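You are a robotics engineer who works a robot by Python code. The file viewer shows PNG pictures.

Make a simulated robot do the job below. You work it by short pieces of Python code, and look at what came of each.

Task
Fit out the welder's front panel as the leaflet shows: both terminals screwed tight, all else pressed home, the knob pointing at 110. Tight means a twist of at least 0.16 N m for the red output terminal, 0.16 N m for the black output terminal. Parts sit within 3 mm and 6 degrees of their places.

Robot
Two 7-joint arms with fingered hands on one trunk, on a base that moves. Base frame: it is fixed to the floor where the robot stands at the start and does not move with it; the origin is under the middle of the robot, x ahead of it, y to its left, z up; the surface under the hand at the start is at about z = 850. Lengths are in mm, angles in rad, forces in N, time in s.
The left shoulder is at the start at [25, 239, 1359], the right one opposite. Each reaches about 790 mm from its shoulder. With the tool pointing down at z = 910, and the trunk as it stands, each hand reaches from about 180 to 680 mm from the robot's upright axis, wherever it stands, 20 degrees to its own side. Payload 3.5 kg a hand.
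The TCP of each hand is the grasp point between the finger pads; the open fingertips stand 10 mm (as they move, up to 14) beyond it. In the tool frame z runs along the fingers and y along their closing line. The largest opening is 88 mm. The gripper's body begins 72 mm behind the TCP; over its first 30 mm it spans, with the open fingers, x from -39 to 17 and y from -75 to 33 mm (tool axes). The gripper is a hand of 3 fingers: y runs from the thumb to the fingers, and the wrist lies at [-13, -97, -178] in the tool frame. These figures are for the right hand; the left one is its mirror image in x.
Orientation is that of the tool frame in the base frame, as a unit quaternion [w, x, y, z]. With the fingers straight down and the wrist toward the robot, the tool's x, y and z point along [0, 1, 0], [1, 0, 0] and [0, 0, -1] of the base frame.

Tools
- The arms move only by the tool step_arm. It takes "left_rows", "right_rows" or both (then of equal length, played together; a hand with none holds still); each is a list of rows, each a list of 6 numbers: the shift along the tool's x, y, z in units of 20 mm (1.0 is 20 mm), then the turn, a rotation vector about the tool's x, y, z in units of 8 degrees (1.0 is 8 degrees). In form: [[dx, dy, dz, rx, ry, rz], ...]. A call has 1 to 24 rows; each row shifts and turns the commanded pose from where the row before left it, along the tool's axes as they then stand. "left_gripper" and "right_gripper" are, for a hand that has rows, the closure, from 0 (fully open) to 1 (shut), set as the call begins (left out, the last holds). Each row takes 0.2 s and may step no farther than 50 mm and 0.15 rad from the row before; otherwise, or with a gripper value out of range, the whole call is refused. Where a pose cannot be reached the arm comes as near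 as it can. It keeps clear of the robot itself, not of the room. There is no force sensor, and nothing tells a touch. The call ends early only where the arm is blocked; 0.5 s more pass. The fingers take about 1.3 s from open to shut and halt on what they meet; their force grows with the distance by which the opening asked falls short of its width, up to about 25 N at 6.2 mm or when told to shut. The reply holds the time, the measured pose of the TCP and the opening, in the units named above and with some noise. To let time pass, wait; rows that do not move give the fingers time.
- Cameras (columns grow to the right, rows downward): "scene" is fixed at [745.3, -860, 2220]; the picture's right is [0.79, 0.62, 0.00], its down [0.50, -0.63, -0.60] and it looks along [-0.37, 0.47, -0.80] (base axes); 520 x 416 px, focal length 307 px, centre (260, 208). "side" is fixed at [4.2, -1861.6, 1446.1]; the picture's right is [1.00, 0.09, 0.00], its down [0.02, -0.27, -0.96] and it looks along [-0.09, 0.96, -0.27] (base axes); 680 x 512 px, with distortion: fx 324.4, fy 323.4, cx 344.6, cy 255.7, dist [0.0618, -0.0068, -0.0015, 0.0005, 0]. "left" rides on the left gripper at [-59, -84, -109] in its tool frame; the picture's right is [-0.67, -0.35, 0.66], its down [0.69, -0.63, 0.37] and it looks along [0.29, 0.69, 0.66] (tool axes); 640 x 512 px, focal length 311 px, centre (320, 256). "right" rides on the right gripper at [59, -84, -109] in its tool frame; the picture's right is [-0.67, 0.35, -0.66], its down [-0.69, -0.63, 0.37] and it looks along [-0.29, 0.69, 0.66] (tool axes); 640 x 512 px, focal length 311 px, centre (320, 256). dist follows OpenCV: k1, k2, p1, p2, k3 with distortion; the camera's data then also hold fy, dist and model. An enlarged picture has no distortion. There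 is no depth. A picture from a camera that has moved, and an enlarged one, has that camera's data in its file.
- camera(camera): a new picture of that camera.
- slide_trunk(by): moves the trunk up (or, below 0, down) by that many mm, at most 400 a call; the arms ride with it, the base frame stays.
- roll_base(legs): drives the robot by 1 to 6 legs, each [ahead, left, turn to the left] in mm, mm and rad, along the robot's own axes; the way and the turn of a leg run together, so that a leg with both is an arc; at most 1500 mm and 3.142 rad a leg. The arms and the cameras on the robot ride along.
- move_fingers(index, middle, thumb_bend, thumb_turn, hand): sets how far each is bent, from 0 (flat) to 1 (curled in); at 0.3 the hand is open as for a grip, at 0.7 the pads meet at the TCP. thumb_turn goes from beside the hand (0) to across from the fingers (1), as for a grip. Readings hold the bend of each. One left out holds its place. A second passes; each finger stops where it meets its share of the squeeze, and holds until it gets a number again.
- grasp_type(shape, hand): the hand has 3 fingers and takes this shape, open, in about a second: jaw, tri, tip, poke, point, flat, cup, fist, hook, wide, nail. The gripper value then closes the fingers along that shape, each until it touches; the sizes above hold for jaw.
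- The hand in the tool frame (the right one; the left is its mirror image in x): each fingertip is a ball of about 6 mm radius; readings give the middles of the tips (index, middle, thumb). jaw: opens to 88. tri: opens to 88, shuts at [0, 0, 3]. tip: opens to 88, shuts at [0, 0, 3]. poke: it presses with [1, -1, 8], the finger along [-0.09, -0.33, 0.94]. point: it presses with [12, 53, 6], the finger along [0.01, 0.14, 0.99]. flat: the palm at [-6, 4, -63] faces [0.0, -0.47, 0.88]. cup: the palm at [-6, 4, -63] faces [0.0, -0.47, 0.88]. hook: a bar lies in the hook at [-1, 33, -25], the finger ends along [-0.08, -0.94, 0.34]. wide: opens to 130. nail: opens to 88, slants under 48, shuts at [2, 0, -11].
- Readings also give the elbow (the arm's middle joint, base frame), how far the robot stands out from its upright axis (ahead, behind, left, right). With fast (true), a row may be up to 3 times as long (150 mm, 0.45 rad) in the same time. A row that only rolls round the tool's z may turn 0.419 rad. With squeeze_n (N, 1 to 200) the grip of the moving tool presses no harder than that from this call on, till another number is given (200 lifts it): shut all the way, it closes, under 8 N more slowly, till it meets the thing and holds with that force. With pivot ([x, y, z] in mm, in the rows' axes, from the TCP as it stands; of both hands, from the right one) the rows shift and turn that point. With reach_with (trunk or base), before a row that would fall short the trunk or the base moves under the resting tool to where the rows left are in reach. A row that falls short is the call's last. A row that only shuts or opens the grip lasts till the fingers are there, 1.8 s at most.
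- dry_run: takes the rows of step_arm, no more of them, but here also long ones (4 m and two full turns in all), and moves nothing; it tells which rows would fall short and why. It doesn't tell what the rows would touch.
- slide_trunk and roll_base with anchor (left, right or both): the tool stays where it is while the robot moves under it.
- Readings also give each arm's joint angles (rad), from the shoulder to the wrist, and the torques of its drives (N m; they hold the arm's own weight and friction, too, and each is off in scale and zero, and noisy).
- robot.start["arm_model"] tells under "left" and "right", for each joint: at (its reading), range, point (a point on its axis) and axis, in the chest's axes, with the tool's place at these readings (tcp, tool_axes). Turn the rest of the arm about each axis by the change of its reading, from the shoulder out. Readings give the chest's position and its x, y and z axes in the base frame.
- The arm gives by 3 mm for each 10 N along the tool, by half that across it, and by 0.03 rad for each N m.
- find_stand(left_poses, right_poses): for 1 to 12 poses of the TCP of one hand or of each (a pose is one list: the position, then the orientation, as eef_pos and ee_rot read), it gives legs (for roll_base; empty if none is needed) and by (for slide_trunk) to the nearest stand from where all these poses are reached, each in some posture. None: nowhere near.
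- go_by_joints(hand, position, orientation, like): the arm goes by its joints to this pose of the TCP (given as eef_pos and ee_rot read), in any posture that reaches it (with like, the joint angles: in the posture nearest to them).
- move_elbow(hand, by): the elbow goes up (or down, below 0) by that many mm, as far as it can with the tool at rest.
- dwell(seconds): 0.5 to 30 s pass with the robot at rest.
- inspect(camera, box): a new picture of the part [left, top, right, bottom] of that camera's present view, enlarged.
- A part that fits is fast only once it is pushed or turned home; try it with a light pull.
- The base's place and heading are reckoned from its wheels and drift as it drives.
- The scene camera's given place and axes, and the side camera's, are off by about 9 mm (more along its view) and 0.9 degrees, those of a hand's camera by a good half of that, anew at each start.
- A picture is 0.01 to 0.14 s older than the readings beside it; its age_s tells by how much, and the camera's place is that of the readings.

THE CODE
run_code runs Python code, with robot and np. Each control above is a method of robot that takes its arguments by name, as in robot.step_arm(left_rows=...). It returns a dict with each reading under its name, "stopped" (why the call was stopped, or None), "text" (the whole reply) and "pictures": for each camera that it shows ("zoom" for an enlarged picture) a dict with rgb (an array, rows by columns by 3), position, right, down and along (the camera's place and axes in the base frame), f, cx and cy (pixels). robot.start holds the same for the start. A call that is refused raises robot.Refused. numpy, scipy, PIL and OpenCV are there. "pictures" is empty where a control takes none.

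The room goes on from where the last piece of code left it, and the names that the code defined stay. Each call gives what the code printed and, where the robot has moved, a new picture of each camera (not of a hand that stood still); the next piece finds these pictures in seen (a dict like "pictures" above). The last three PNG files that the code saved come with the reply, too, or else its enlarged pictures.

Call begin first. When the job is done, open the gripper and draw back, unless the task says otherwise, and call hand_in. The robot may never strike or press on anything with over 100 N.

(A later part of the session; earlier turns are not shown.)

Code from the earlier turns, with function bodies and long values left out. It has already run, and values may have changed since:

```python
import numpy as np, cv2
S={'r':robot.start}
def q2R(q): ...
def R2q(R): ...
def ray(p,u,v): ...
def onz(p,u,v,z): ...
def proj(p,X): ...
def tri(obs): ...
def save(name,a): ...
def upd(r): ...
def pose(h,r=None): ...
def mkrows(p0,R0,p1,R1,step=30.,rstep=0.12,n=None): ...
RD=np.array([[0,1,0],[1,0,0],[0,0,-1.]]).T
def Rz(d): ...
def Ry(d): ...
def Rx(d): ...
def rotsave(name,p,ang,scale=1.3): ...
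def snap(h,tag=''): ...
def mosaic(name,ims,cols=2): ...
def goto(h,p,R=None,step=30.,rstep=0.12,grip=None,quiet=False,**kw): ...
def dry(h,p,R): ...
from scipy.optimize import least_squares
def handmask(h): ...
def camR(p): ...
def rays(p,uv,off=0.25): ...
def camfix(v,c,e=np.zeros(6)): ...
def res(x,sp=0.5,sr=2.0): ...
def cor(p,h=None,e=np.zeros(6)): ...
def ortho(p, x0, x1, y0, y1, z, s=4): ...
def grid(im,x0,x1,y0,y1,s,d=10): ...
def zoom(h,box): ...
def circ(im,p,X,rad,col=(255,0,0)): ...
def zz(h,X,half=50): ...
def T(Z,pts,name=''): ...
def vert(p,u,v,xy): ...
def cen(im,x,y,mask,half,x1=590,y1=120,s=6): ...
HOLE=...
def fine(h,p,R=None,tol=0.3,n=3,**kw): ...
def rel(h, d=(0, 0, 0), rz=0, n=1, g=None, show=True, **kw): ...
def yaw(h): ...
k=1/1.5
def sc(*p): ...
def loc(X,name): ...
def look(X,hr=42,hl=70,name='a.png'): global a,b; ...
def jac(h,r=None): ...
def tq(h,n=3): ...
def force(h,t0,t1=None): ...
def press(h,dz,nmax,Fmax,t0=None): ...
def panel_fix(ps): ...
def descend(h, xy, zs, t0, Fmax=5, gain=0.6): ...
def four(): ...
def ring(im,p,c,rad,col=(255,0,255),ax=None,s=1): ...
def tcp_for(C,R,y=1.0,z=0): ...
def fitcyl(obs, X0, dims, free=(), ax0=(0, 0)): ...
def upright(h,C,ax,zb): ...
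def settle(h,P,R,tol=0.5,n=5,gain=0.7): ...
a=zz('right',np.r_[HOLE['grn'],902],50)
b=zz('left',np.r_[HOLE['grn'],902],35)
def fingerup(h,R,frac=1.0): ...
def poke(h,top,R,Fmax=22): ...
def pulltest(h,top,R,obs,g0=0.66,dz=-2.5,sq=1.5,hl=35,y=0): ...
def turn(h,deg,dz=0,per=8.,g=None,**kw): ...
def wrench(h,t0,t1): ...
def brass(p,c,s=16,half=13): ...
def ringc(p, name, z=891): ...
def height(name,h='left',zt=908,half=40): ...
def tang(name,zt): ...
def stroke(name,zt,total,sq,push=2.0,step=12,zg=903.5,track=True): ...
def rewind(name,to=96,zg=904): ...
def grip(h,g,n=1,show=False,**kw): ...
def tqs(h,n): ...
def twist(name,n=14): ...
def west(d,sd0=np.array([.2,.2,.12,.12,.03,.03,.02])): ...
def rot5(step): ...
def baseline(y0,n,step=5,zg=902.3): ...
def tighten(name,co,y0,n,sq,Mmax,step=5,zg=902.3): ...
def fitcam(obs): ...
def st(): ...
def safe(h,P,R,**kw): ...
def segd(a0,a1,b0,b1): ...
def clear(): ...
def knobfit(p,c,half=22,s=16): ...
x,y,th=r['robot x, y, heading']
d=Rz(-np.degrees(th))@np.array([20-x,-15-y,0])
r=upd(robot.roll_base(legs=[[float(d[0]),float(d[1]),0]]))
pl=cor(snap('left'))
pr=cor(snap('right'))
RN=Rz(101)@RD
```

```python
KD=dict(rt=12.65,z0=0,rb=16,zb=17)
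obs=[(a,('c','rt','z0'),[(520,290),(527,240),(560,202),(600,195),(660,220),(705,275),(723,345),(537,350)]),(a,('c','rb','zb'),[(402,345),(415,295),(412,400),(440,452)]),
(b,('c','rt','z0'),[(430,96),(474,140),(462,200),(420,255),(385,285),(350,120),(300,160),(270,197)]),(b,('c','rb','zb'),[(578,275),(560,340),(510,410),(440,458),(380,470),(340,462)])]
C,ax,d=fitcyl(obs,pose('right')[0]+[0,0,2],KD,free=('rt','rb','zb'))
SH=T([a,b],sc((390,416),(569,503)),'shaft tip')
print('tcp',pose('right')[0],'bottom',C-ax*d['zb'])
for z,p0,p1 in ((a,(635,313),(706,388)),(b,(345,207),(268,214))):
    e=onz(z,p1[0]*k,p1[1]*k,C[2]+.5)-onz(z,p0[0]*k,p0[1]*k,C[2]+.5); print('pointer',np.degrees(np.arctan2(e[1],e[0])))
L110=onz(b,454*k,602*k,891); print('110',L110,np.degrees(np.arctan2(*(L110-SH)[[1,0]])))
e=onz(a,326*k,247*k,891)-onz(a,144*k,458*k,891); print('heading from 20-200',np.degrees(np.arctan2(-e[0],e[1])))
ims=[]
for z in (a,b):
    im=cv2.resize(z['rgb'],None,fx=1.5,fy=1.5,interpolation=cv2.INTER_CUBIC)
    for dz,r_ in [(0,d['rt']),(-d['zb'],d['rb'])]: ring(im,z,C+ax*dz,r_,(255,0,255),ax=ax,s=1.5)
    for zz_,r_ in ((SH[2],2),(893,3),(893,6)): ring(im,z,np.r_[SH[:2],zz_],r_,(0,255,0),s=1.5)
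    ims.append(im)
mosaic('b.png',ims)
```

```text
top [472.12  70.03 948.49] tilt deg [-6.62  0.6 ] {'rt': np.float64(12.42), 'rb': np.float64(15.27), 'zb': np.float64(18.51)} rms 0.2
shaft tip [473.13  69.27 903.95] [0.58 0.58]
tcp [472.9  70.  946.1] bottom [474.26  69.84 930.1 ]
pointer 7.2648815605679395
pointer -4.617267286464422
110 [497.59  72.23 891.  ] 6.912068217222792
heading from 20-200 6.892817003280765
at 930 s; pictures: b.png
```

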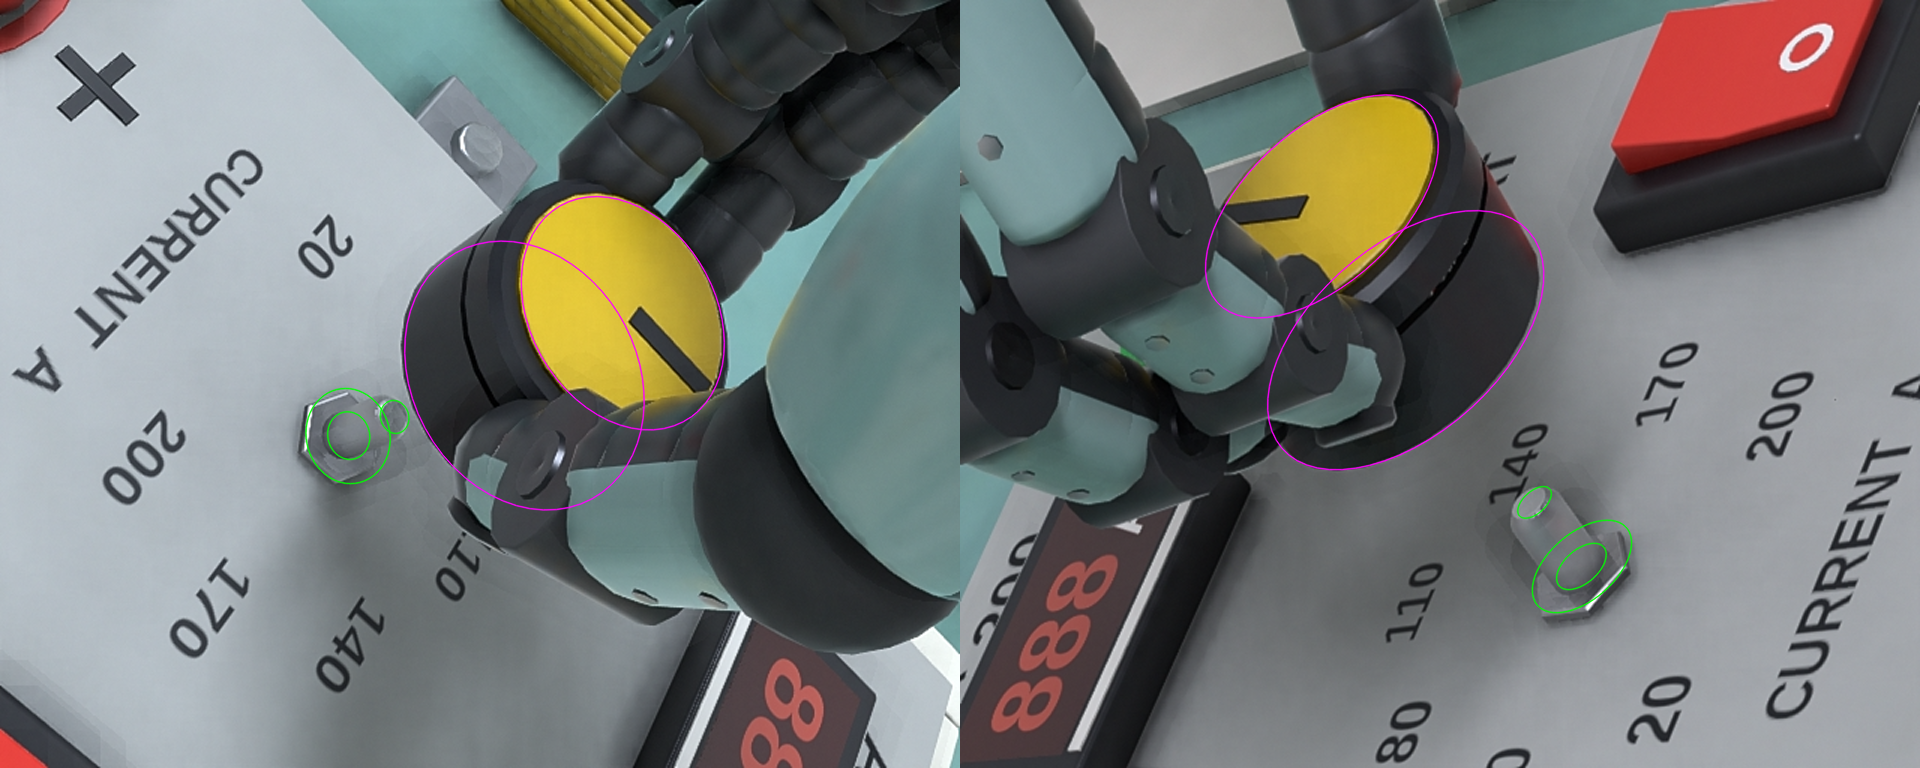

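```python
def onplane(p,u,v,C,ax):
    o,d_=ray(p,u*k,v*k); return o+d_*((C-o)@ax)/(d_@ax)
hd=[]
for z,p0,p1 in ((a,(635,313),(706,388)),(b,(345,207),(268,214))):
    e=onplane(z,*p1,C,ax)-onplane(z,*p0,C,ax); hd.append(np.degrees(np.arctan2(e[1],e[0])))
print(hd)
Bt,RU=upright('right',C,ax,d['zb'])
RU=Rz(7.0-(0.65*hd[0]+0.35*hd[1]))@RU
P=SH+[0,0,20]-RU@Bt
print(dry('right',P,RU).split('\n')[0])
settle('right',P,RU); print(yaw('right'))
look(np.r_[HOLE['shaft'],920],hr=85,hl=50)
```

```text
[np.float64(1.6387772671398015), np.float64(1.7780841862041141)]
every row is in reach
settled [474.1  69.2 939.7] err [ 0.47 -0.11 -0.3 ] [-0.02 -0.07 -0.43]
105.90415485562261
at 932 s; pictures: scene, right, side, a.png
```

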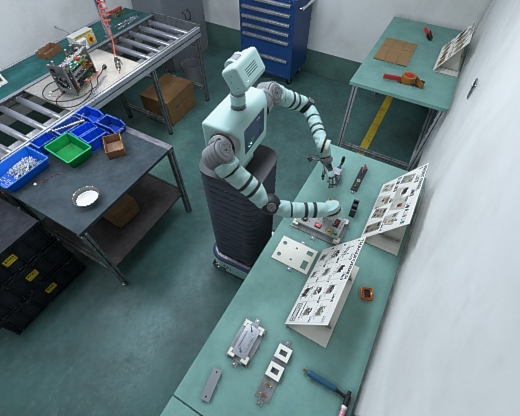

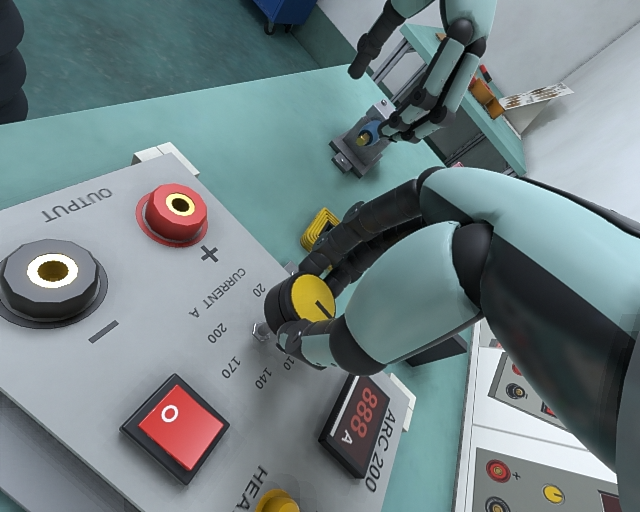

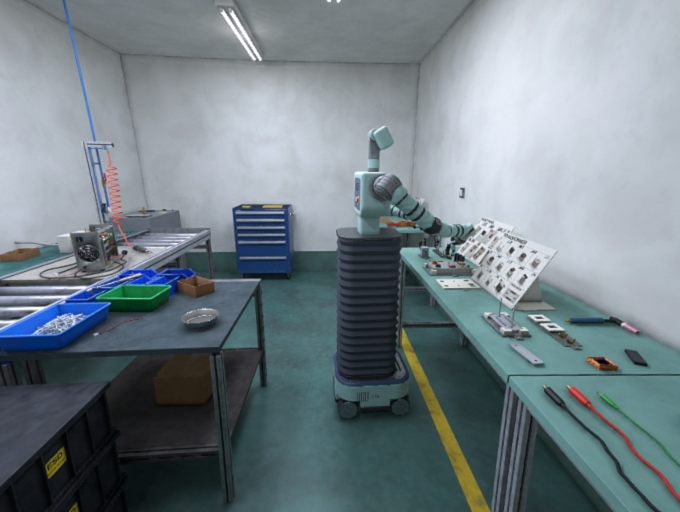

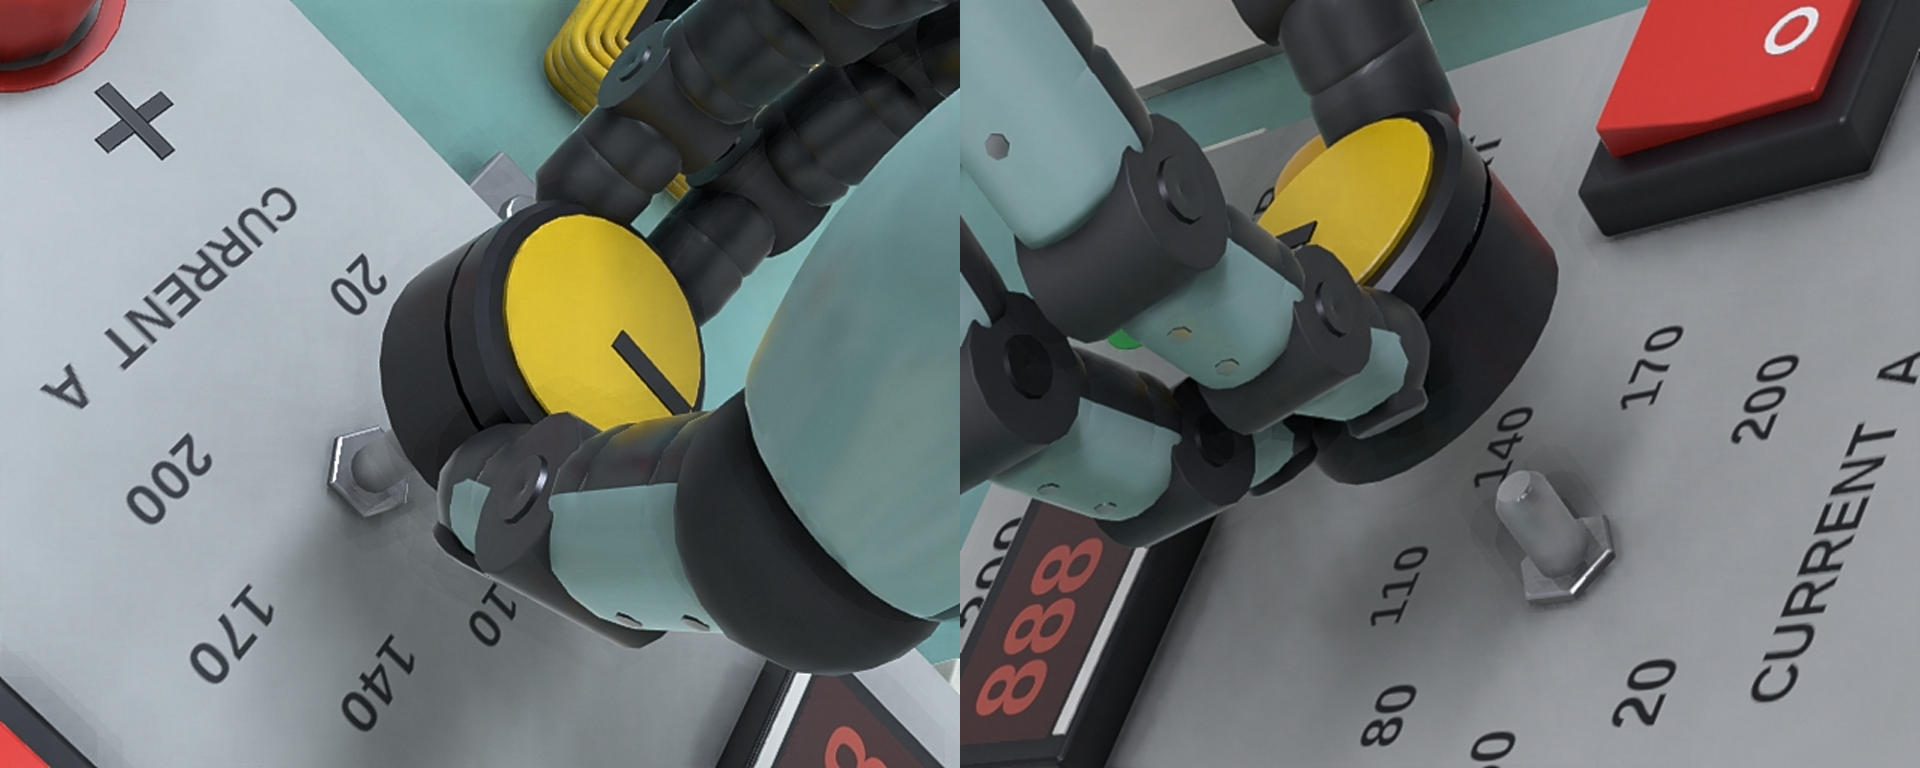

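```python
KD=dict(rt=12.5,z0=0,rb=15.3,zb=18.3)
obs=[(a,('c','rt','z0'),[(504,310),(511,260),(543,222),(582,215),(640,240),(686,296),(702,360),(520,372)]),(a,('c','rb','zb'),[(381,365),(394,315),(391,420),(420,472)]),
(b,('c','rt','z0'),[(440,118),(472,155),(462,200),(425,255),(402,282),(370,142),(330,180),(302,215)]),(b,('c','rb','zb'),[(597,272),(580,335),(530,410),(460,468),(410,484),(370,478)])]
C,ax,d=fitcyl(obs,pose('right')[0]+[0,0,2],KD,free=('rt','rb','zb'))
bot=C-ax*d['zb']; p=pose('right')[0]
nut=T([a,b],sc((373,471),(607,555)),'nut')
print('bottom',bot,'shaft',SH)
e=onplane(a,683,412,C,ax)-onplane(a,618,338,C,ax); print('pointer',np.degrees(np.arctan2(e[1],e[0])))
aim=p+np.r_[(0.5*(SH+nut)-bot)[:2],0]; print(aim)
zt_=p[2]-(bot[2]-SH[2])+3
settle('right',np.r_[aim[:2],zt_],pose('right')[1],tol=0.4)
look(np.r_[HOLE['shaft'],910],hr=85,hl=50)
```

```text
top [475.7   69.38 941.84] tilt deg [3.54 1.79] {'rt': np.float64(12.78), 'rb': np.float64(14.41), 'zb': np.float64(19.43)} rms 0.29
nut [474.86  69.07 891.51] [0.54 0.54]
bottom [474.5   68.77 922.45] shaft [473.13  69.27 903.95]
pointer 6.826598700823503
[473.6  69.6 939.7]
settled [471.7  68.5 926.1] err [-1.9 -1.1  1.9] [0. 0. 0.]
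at 936 s; pictures: scene, right, side, a.png
```

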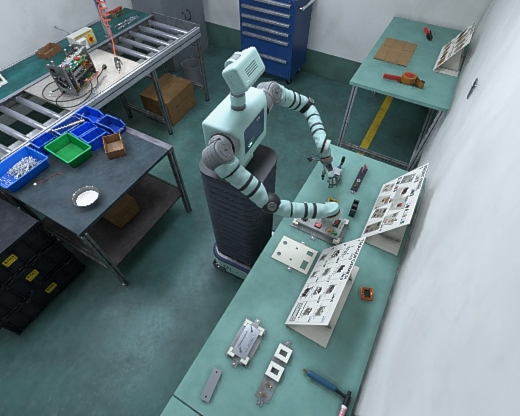

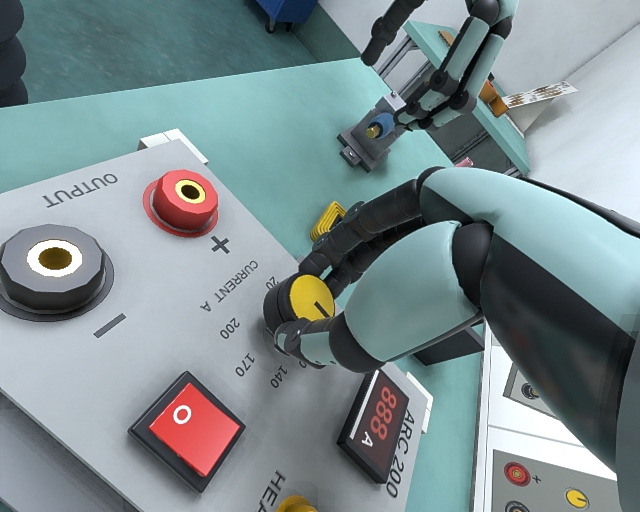

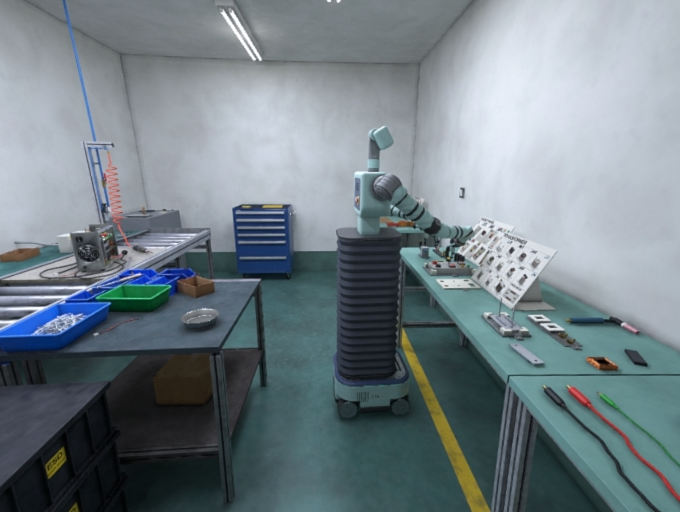

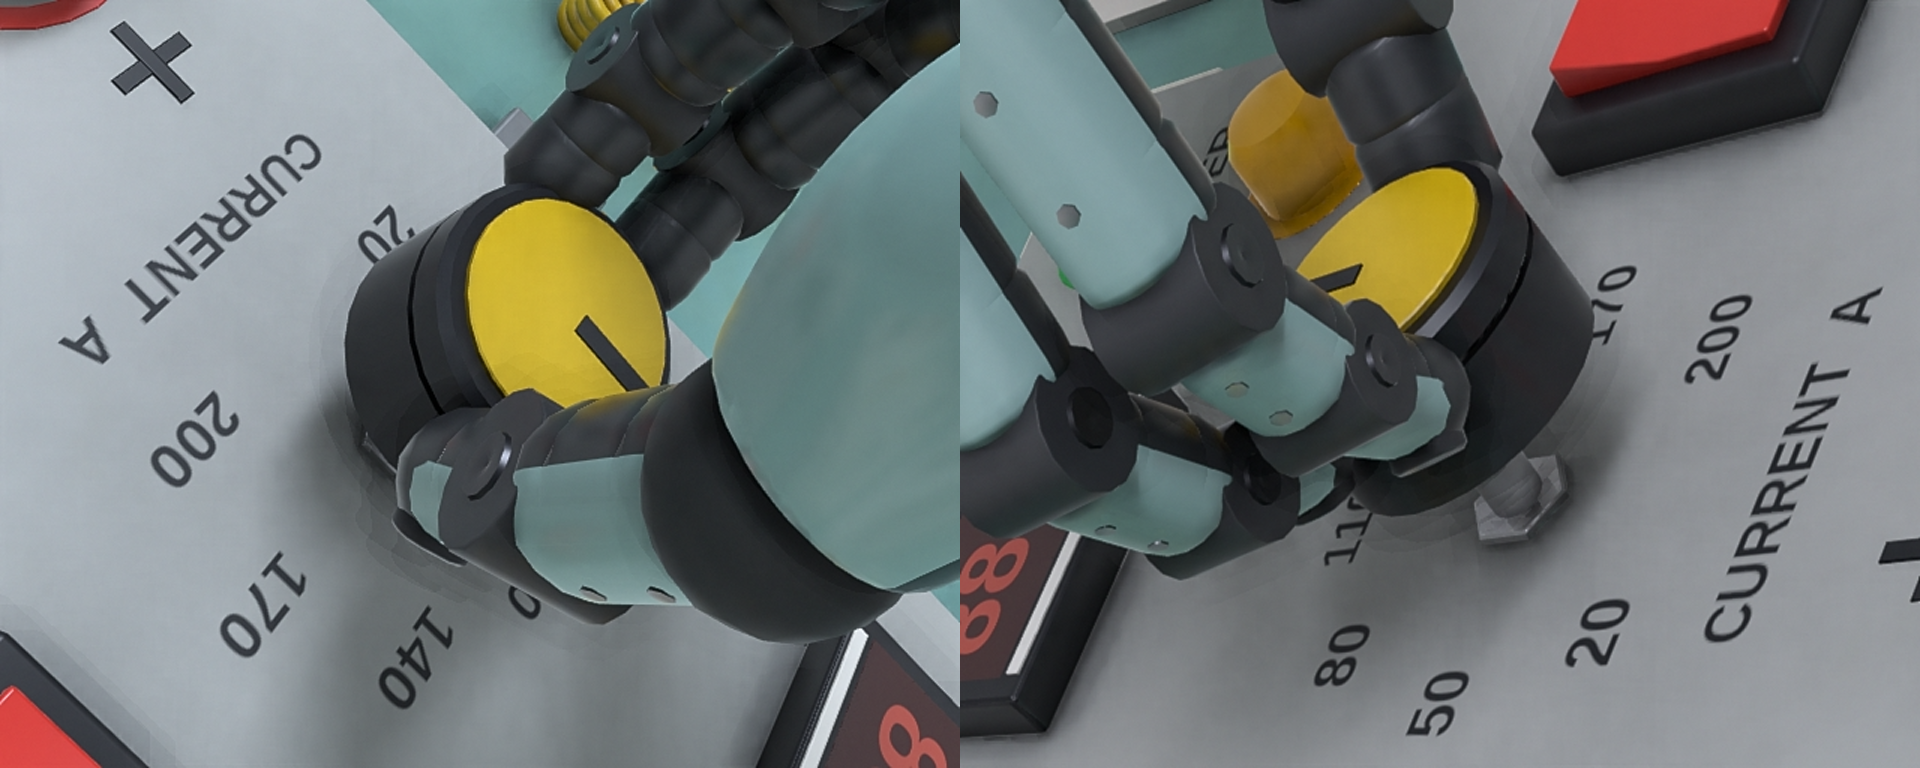

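```python
def edgepts(p,c,r_,ax,kind,w=10):
    e1=np.cross(ax,[0,1,0]);e1/=np.linalg.norm(e1);e2=np.cross(ax,e1)
    t=np.radians(np.arange(0,360,4)); Dn=np.outer(np.cos(t),e1)+np.outer(np.sin(t),e2); X=c+r_*Dn
    uv=proj(p,X); tg=np.roll(uv,-1,0)-np.roll(uv,1,0); n=np.c_[tg[:,1],-tg[:,0]]; n/=np.linalg.norm(n,axis=1,keepdims=True)
    n*=np.sign(np.einsum('ij,ij->i',n,uv-proj(p,c)))[:,None]
    im=p['rgb'].astype(np.float32); g=(im[...,0]-im[...,2]) if kind=='cap' else -im.mean(-1)
    s_=np.arange(-w,w+.01,0.5); out=[]
    for q,nn,dn in zip(uv,n,Dn):
        if kind!='cap' and dn@(p['position']-c)<0.25*np.linalg.norm((p['position']-c)[:2]): continue
        pts=(q+np.outer(s_,nn)-.5).astype(np.float32); pr_=cv2.remap(g,pts[None,:,0],pts[None,:,1],cv2.INTER_LINEAR)[0]
        d_=-np.convolve(np.gradient(pr_),np.ones(3)/3,'same'); i=np.argmax(d_)
        if 4<i<len(s_)-5 and d_[i]>(10 if kind=='cap' else 2.5) and (kind=='cap' or pr_[i-4]>-60): out.append(tuple((q+s_[i]*nn)*1.5))
    return out
def fitcyl(obs,X0,dims,free=(),ax0=(0,0)):
    def unpack(x):
        ax=np.array([x[3],x[4],1.]);ax/=np.linalg.norm(ax); d=dict(dims); d.update({n:x[5+i] for i,n in enumerate(free)}); return x[:3],ax,d
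    def f(x):
        C,ax,d=unpack(x); out=[]
        for j,(p,kind,pts) in enumerate(obs):
            for u,v in pts:
                o,dr=ray(p,u*k,v*k)
                if p is obs[0][0]: o=o+x[-3:]
                c=C-ax*d[kind[2]]; X=o+dr*((c-o)@ax)/(dr@ax); out.append((np.linalg.norm(X-c)-d[kind[1]])*0.8)
        return np.r_[out,[(x[5+i]-dims[n])*0.1 for i,n in enumerate(free)],(x[-3:]-OFF)*0.3]
    s_=least_squares(f,np.r_[X0,ax0,[dims[n] for n in free],OFF],loss='cauchy',f_scale=0.1)
    C,ax,d=unpack(s_.x); print('top',C,'tilt',np.degrees(ax[:2]),{n:round(float(d[n]),2) for n in free},'med',round(np.median(np.abs(s_.fun)),3),'camshift',s_.x[-3:]); return C,ax,d
OFF=np.zeros(3)
def knobpose(C,ax):
    d=dict(KD)
    for w in (14,6):
        obs=[]
        for z in (a,b):
            obs+=[(z,('c','rt','z0'),edgepts(z,C,d['rt'],ax,'cap',w)),(z,('c','rb','zb'),edgepts(z,C-ax*d['zb'],d['rb'],ax,'rim',w))]
        C,ax,d=fitcyl(obs,C,KD,free=('rt','rb','zb'),ax0=ax[:2])
    ims=[]
    for z in (a,b):
        im=cv2.resize(z['rgb'],None,fx=1.5,fy=1.5,interpolation=cv2.INTER_CUBIC)
        for dz,r_ in [(0,d['rt']),(-d['zb'],d['rb'])]: ring(im,z,C+ax*dz,r_,(255,0,255),ax=ax,s=1.5)
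        for zo,_,pts in obs:
            if zo is z:
                for u,v in pts: cv2.circle(im,(int(u),int(v)),2,(0,255,255),-1)
        for zz_,r_ in ((893,3),(893,6)): ring(im,z,np.r_[SH[:2],zz_],r_,(0,255,0),s=1.5)
        ims.append(im)
    mosaic('b.png',ims); return C,ax,d
C,ax,d=knobpose(pose('right')[0]+[0.3,0,2.3],np.array([0,0,1.]))
print('bottom',C-ax*d['zb'],'tcp',pose('right')[0])
```

```text
top [472.13  69.6  927.55] tilt [3.68 0.22] {'rt': 12.54, 'rb': 15.22, 'zb': 18.23} med 0.044 camshift [-0.16 -0.05 -0.84]
top [472.1   69.65 927.57] tilt [3.73 0.39] {'rt': 12.54, 'rb': 15.15, 'zb': 18.27} med 0.023 camshift [-0.22 -0.08 -0.62]
bottom [470.91  69.52 909.34] tcp [471.7  68.5 926.1]
at 936 s; pictures: b.png
```

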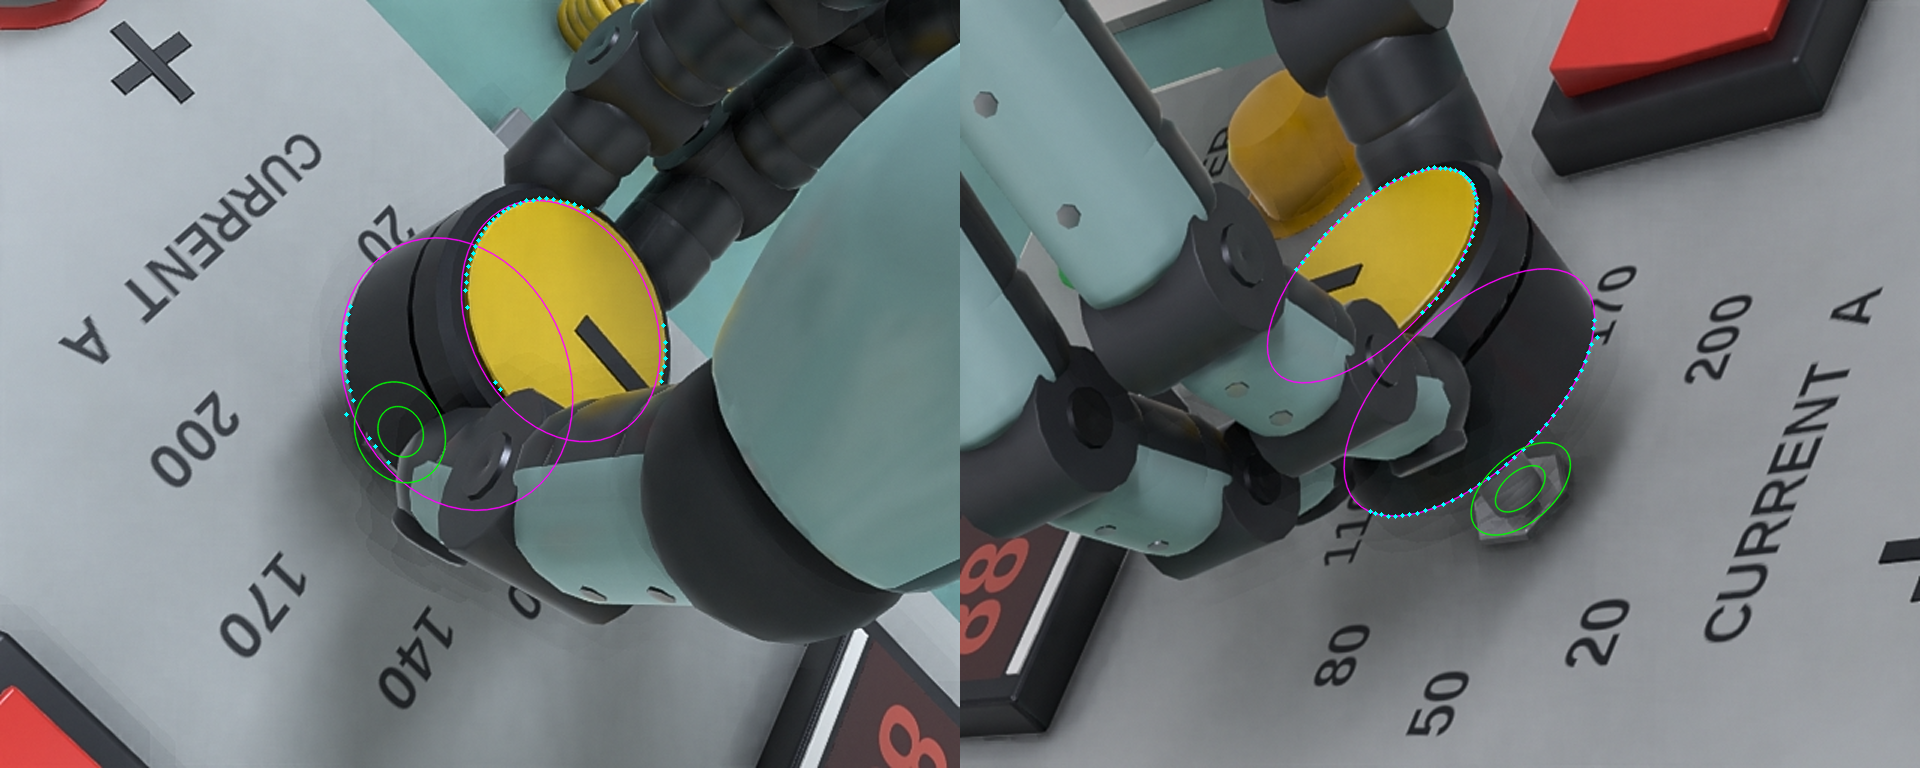

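```python
Bt,RU=upright('right',C,ax,d['zb'])
P=SH+[0.4,0,27]-RU@Bt
settle('right',P,RU,tol=0.8,n=2)
look(np.r_[HOLE['shaft'],922],hr=85,hl=50)
C,ax,d=knobpose(pose('right')[0]+[0.3,0.8,1.8],np.array([0,0,1.]))
print('bottom',C-ax*d['zb'],'tcp',pose('right')[0],S['r']['right_width'])
```

```text
settled [472.9  68.2 946.7] err [-0.33  0.07 -1.02] [-0.19 -0.18 -0.17]
top [473.84  67.57 948.5 ] tilt [-0.02  0.04] {'rt': 12.6, 'rb': 15.25, 'zb': 18.27} med 0.046 camshift [-0.07 -0.01 -0.63]
top [473.96  67.51 948.42] tilt [-0.03  0.06] {'rt': 12.6, 'rb': 15.19, 'zb': 18.33} med 0.026 camshift [ 0.06  0.07 -0.84]
bottom [473.97  67.49 930.09] tcp [472.9  68.2 946.7] 21.6
at 938 s; pictures: scene, right, side, a.png, b.png
```

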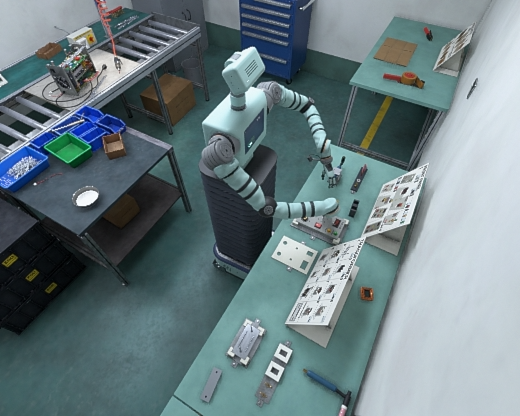

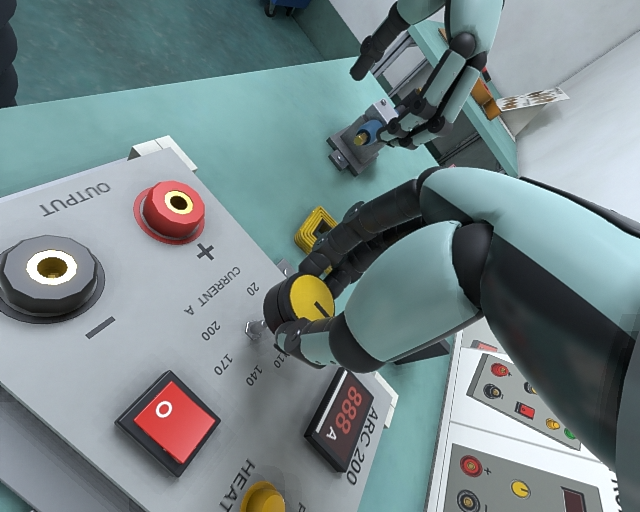

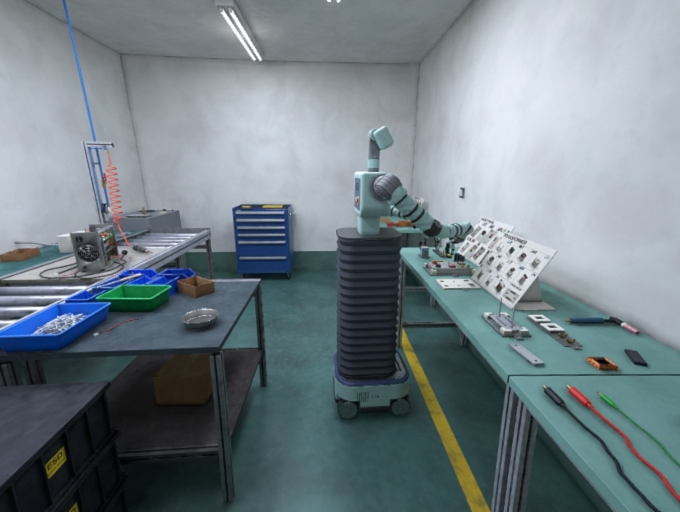

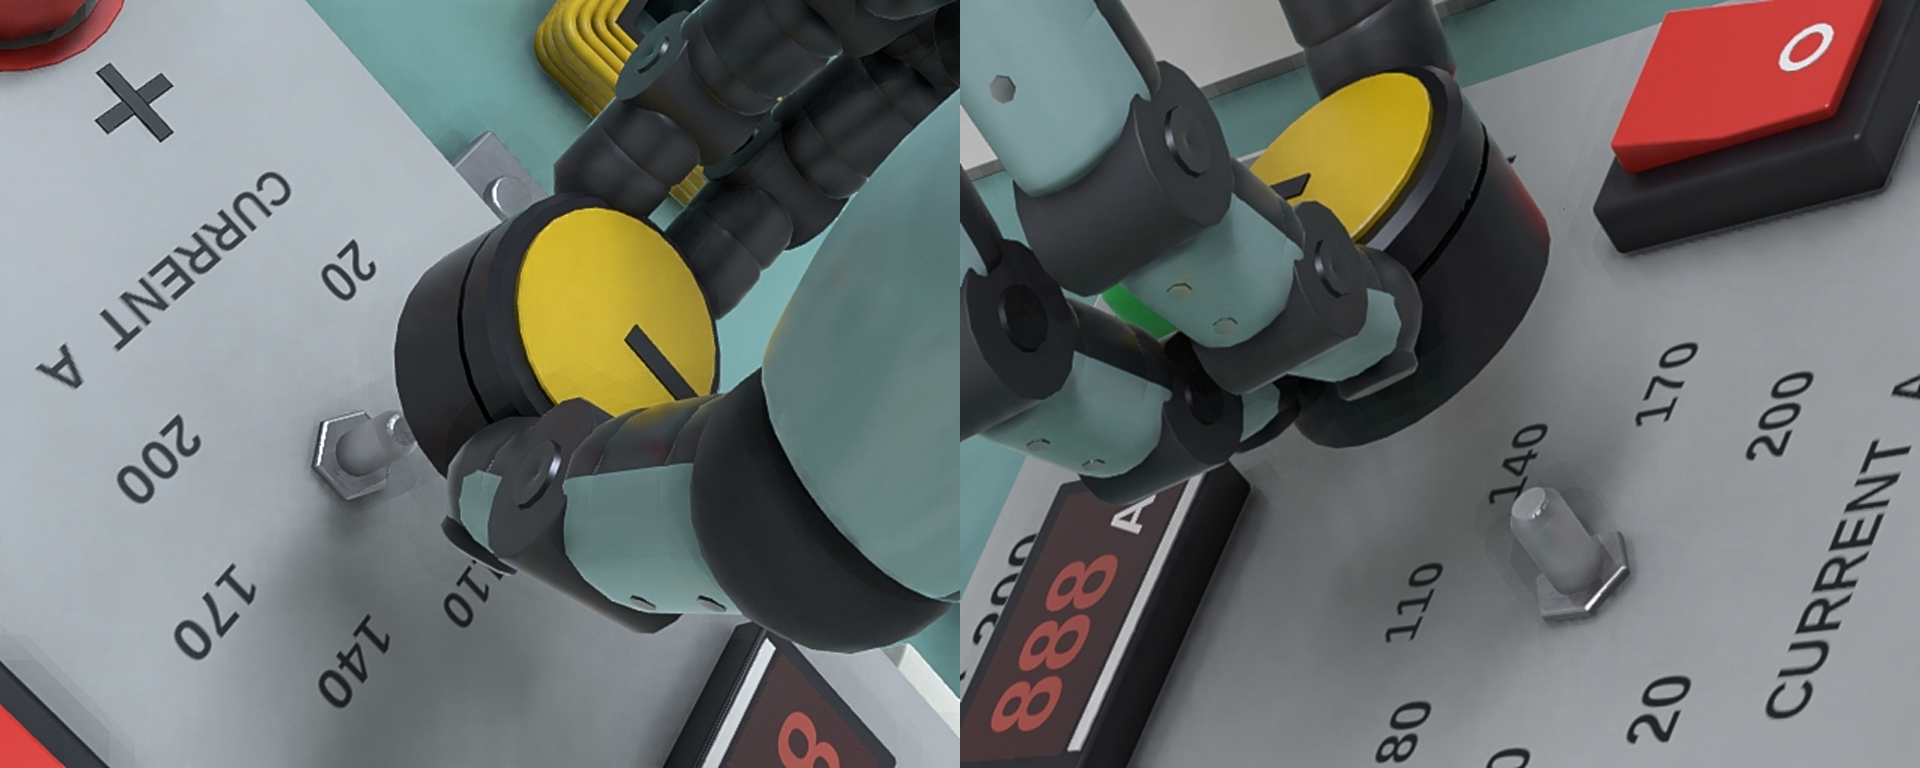

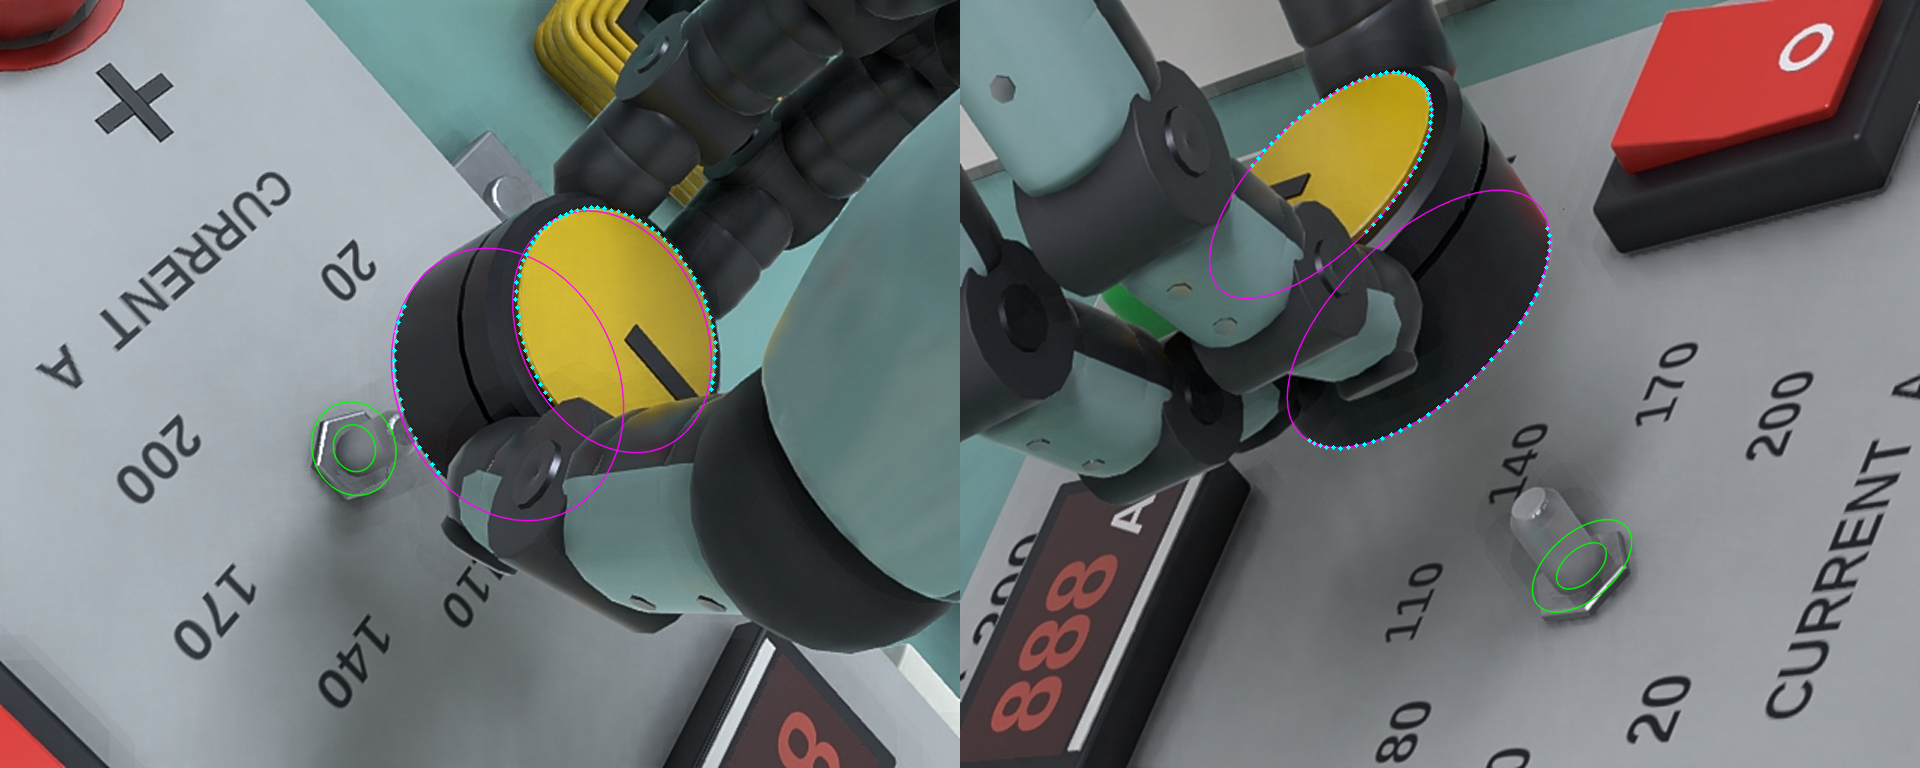

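```python
print(pose('right'), yaw('right'), SH)
look(np.array([473.5,69.3,925]),40,40)
```

```text
(array([472.9,  68.2, 946.7]), array([[-0.96, -0.27, -0.05],
       [-0.27,  0.96,  0.  ],
       [ 0.05,  0.02, -1.  ]])) 105.84532869044727 [473.13  69.27 903.95]
at 938 s; pictures: a.png
```

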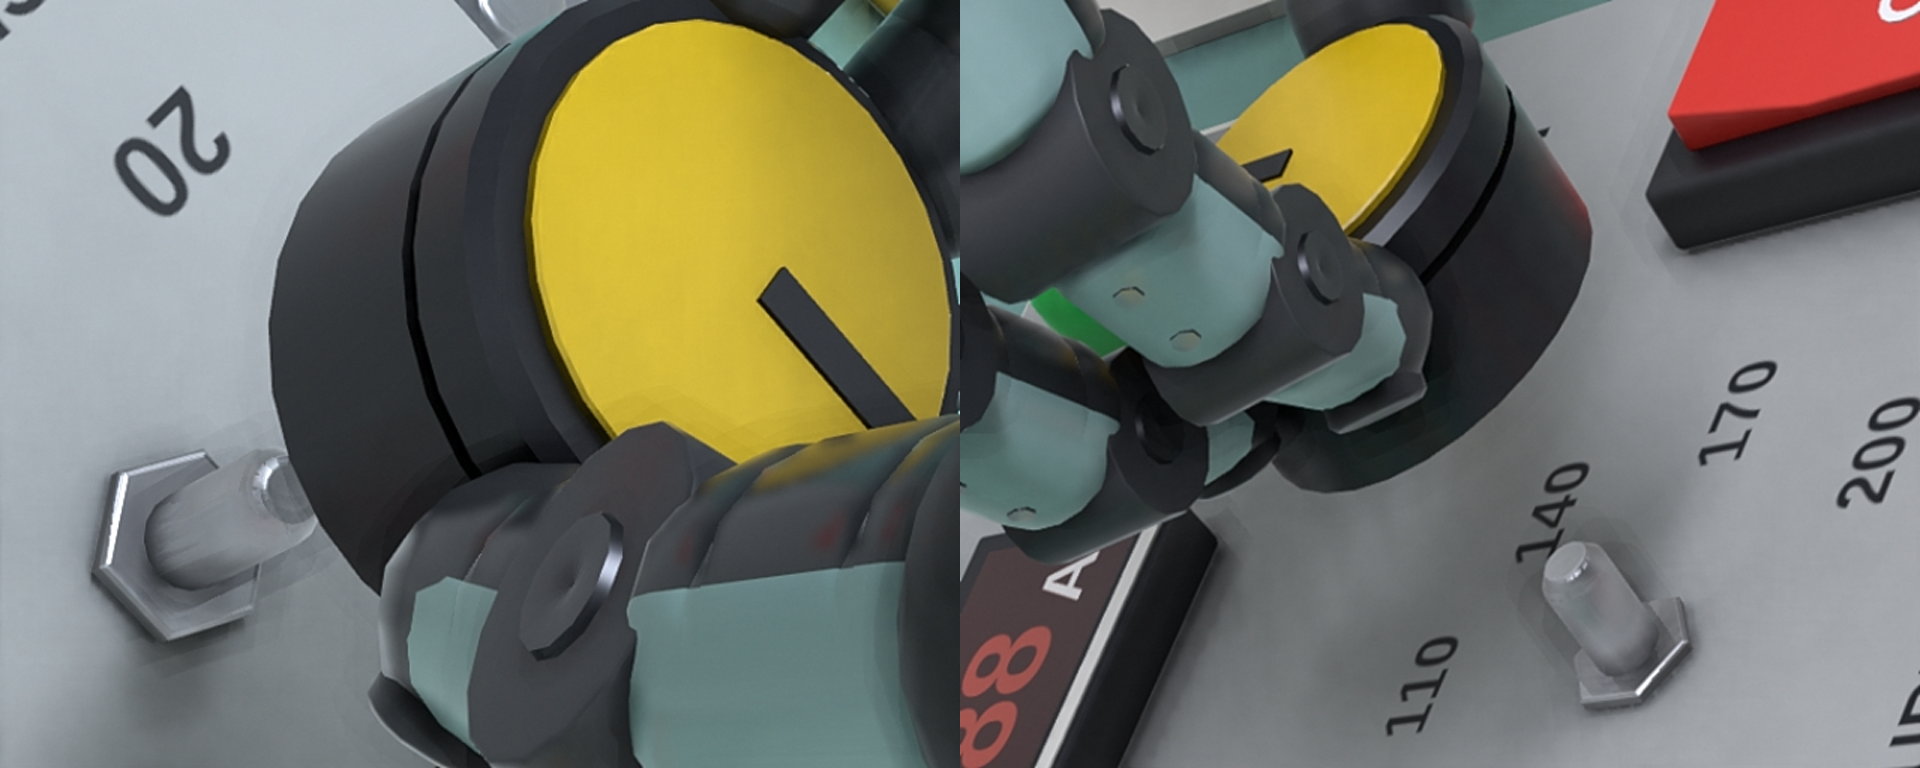

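```python
C,ax,d=knobpose(np.array([473.96,67.51,948.42]),np.array([0,0,1.]))
print(C,ax,d)
for p1,p2 in [((785,267),(914,420)),((757,299),(868,427))]:
    q1=onplane(a,*p1,C,ax);q2=onplane(a,*p2,C,ax); e=q2-q1
    print(q1,q2,np.degrees(np.arctan2(e[1],e[0])))
print('shaft',T([a,b],[(283*k,487*k),((1568-960)*k,565*k)]))
print('110',onz(b,(1424-960)*k,686*k,891))
```

```text
top [473.88  67.55 948.47] tilt [-0.07  0.02] {'rt': 12.57, 'rb': 15.22, 'zb': 18.31} med 0.044 camshift [ 0.01  0.04 -0.7 ]
top [473.89  67.59 948.46] tilt [-0.08  0.16] {'rt': 12.58, 'rb': 15.2, 'zb': 18.3} med 0.028 camshift [-0.08 -0.03 -0.28]
[473.89  67.59 948.46] [-0.  0.  1.] {'rt': np.float64(12.575417440724356), 'z0': 0, 'rb': np.float64(15.200928637077284), 'zb': np.float64(18.30361359815462)}
[475.18  69.99 948.45] [485.04  70.91 948.46] 5.372894791632791
[475.29  67.31 948.46] [483.53  68.22 948.47] 6.264640944363575
 [473.59  69.56 903.69] [0.03 0.03]
shaft [473.59  69.56 903.69]
110 [497.23  72.4  891.  ]
at 938 s; pictures: b.png
```

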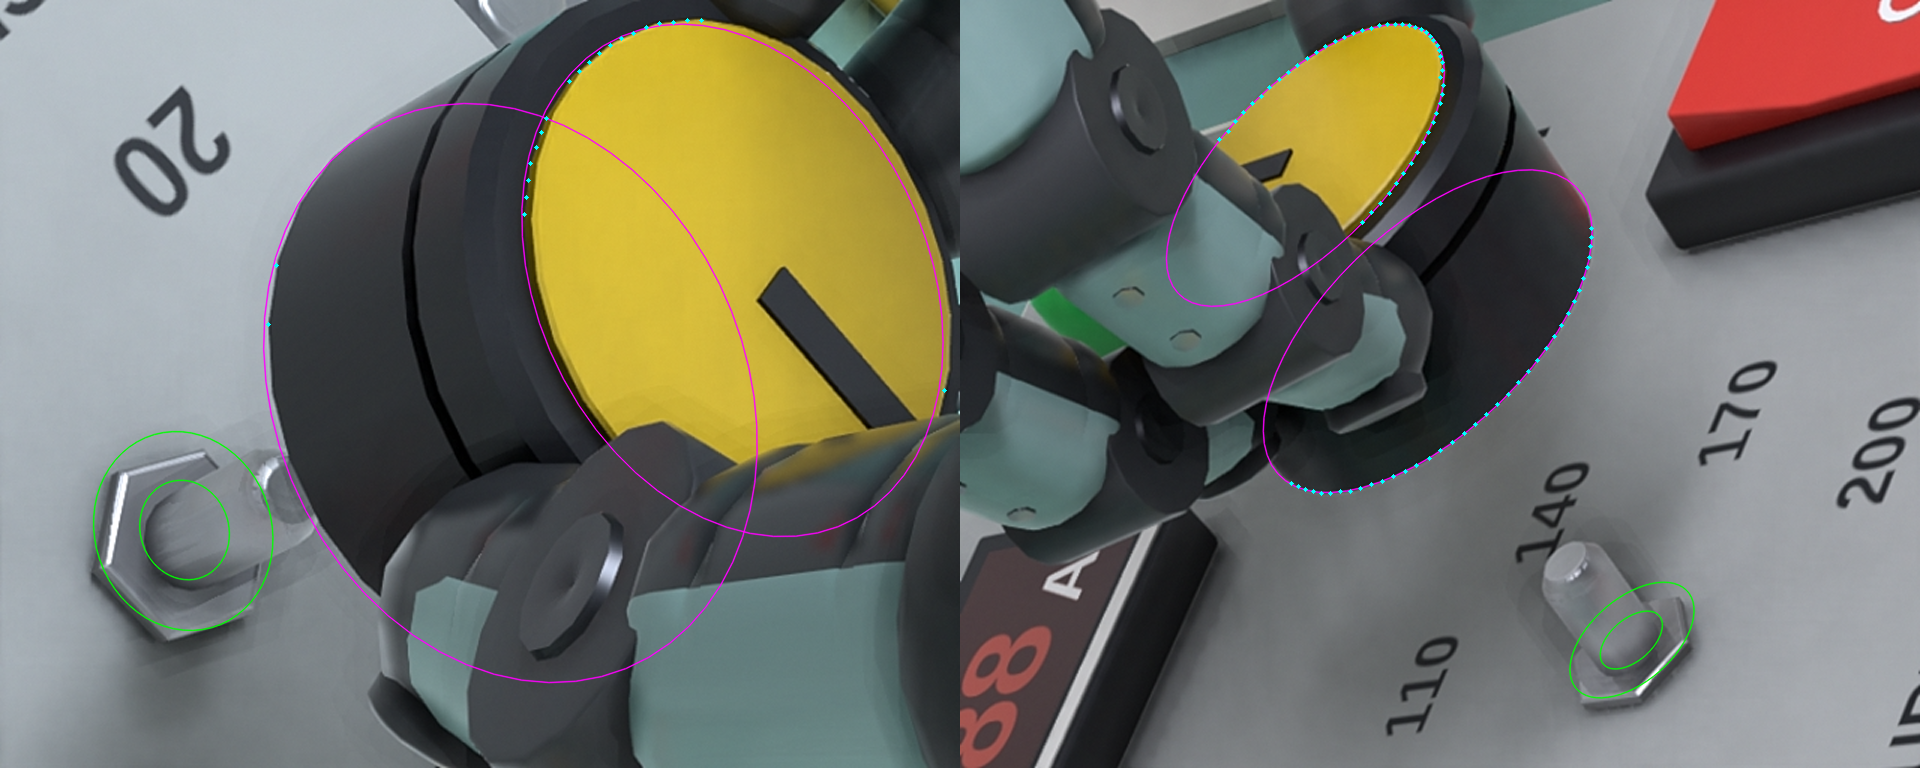

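```python
p0,R0=pose('right')
Rk=Rz(0.8)@R0
off=C-p0; print(off)
aim=np.array([473.6,69.5])-off[:2]
goto('right',np.r_[aim,932],Rk,step=5,quiet=True)
settle('right',np.r_[aim,924],Rk,tol=0.4,n=5)
look(np.array([473.5,69.3,912]),36,36)
p,R=pose('right')
C,ax,d=knobpose(p+off,np.array([0,0,1.]))
print(C,C-ax*18.3,p)
```

```text
[ 0.99 -0.61  1.76]
settled [472.7  70.  923.5] err [ 0.09 -0.11 -0.5 ] [-0.1   0.09  0.35]
top [471.84  69.12 926.26] tilt [0.24 0.93] {'rt': 12.65, 'rb': 15.19, 'zb': 18.41} med 0.023 camshift [0.38 0.1  0.27]
top [471.89  69.11 926.21] tilt [0.04 1.2 ] {'rt': 12.58, 'rb': 15.16, 'zb': 18.44} med 0.02 camshift [ 0.23  0.14 -0.01]
[471.89  69.11 926.21] [471.88  68.72 907.91] [472.7  70.  923.5]
at 941 s; pictures: scene, right, side, a.png, b.png
```

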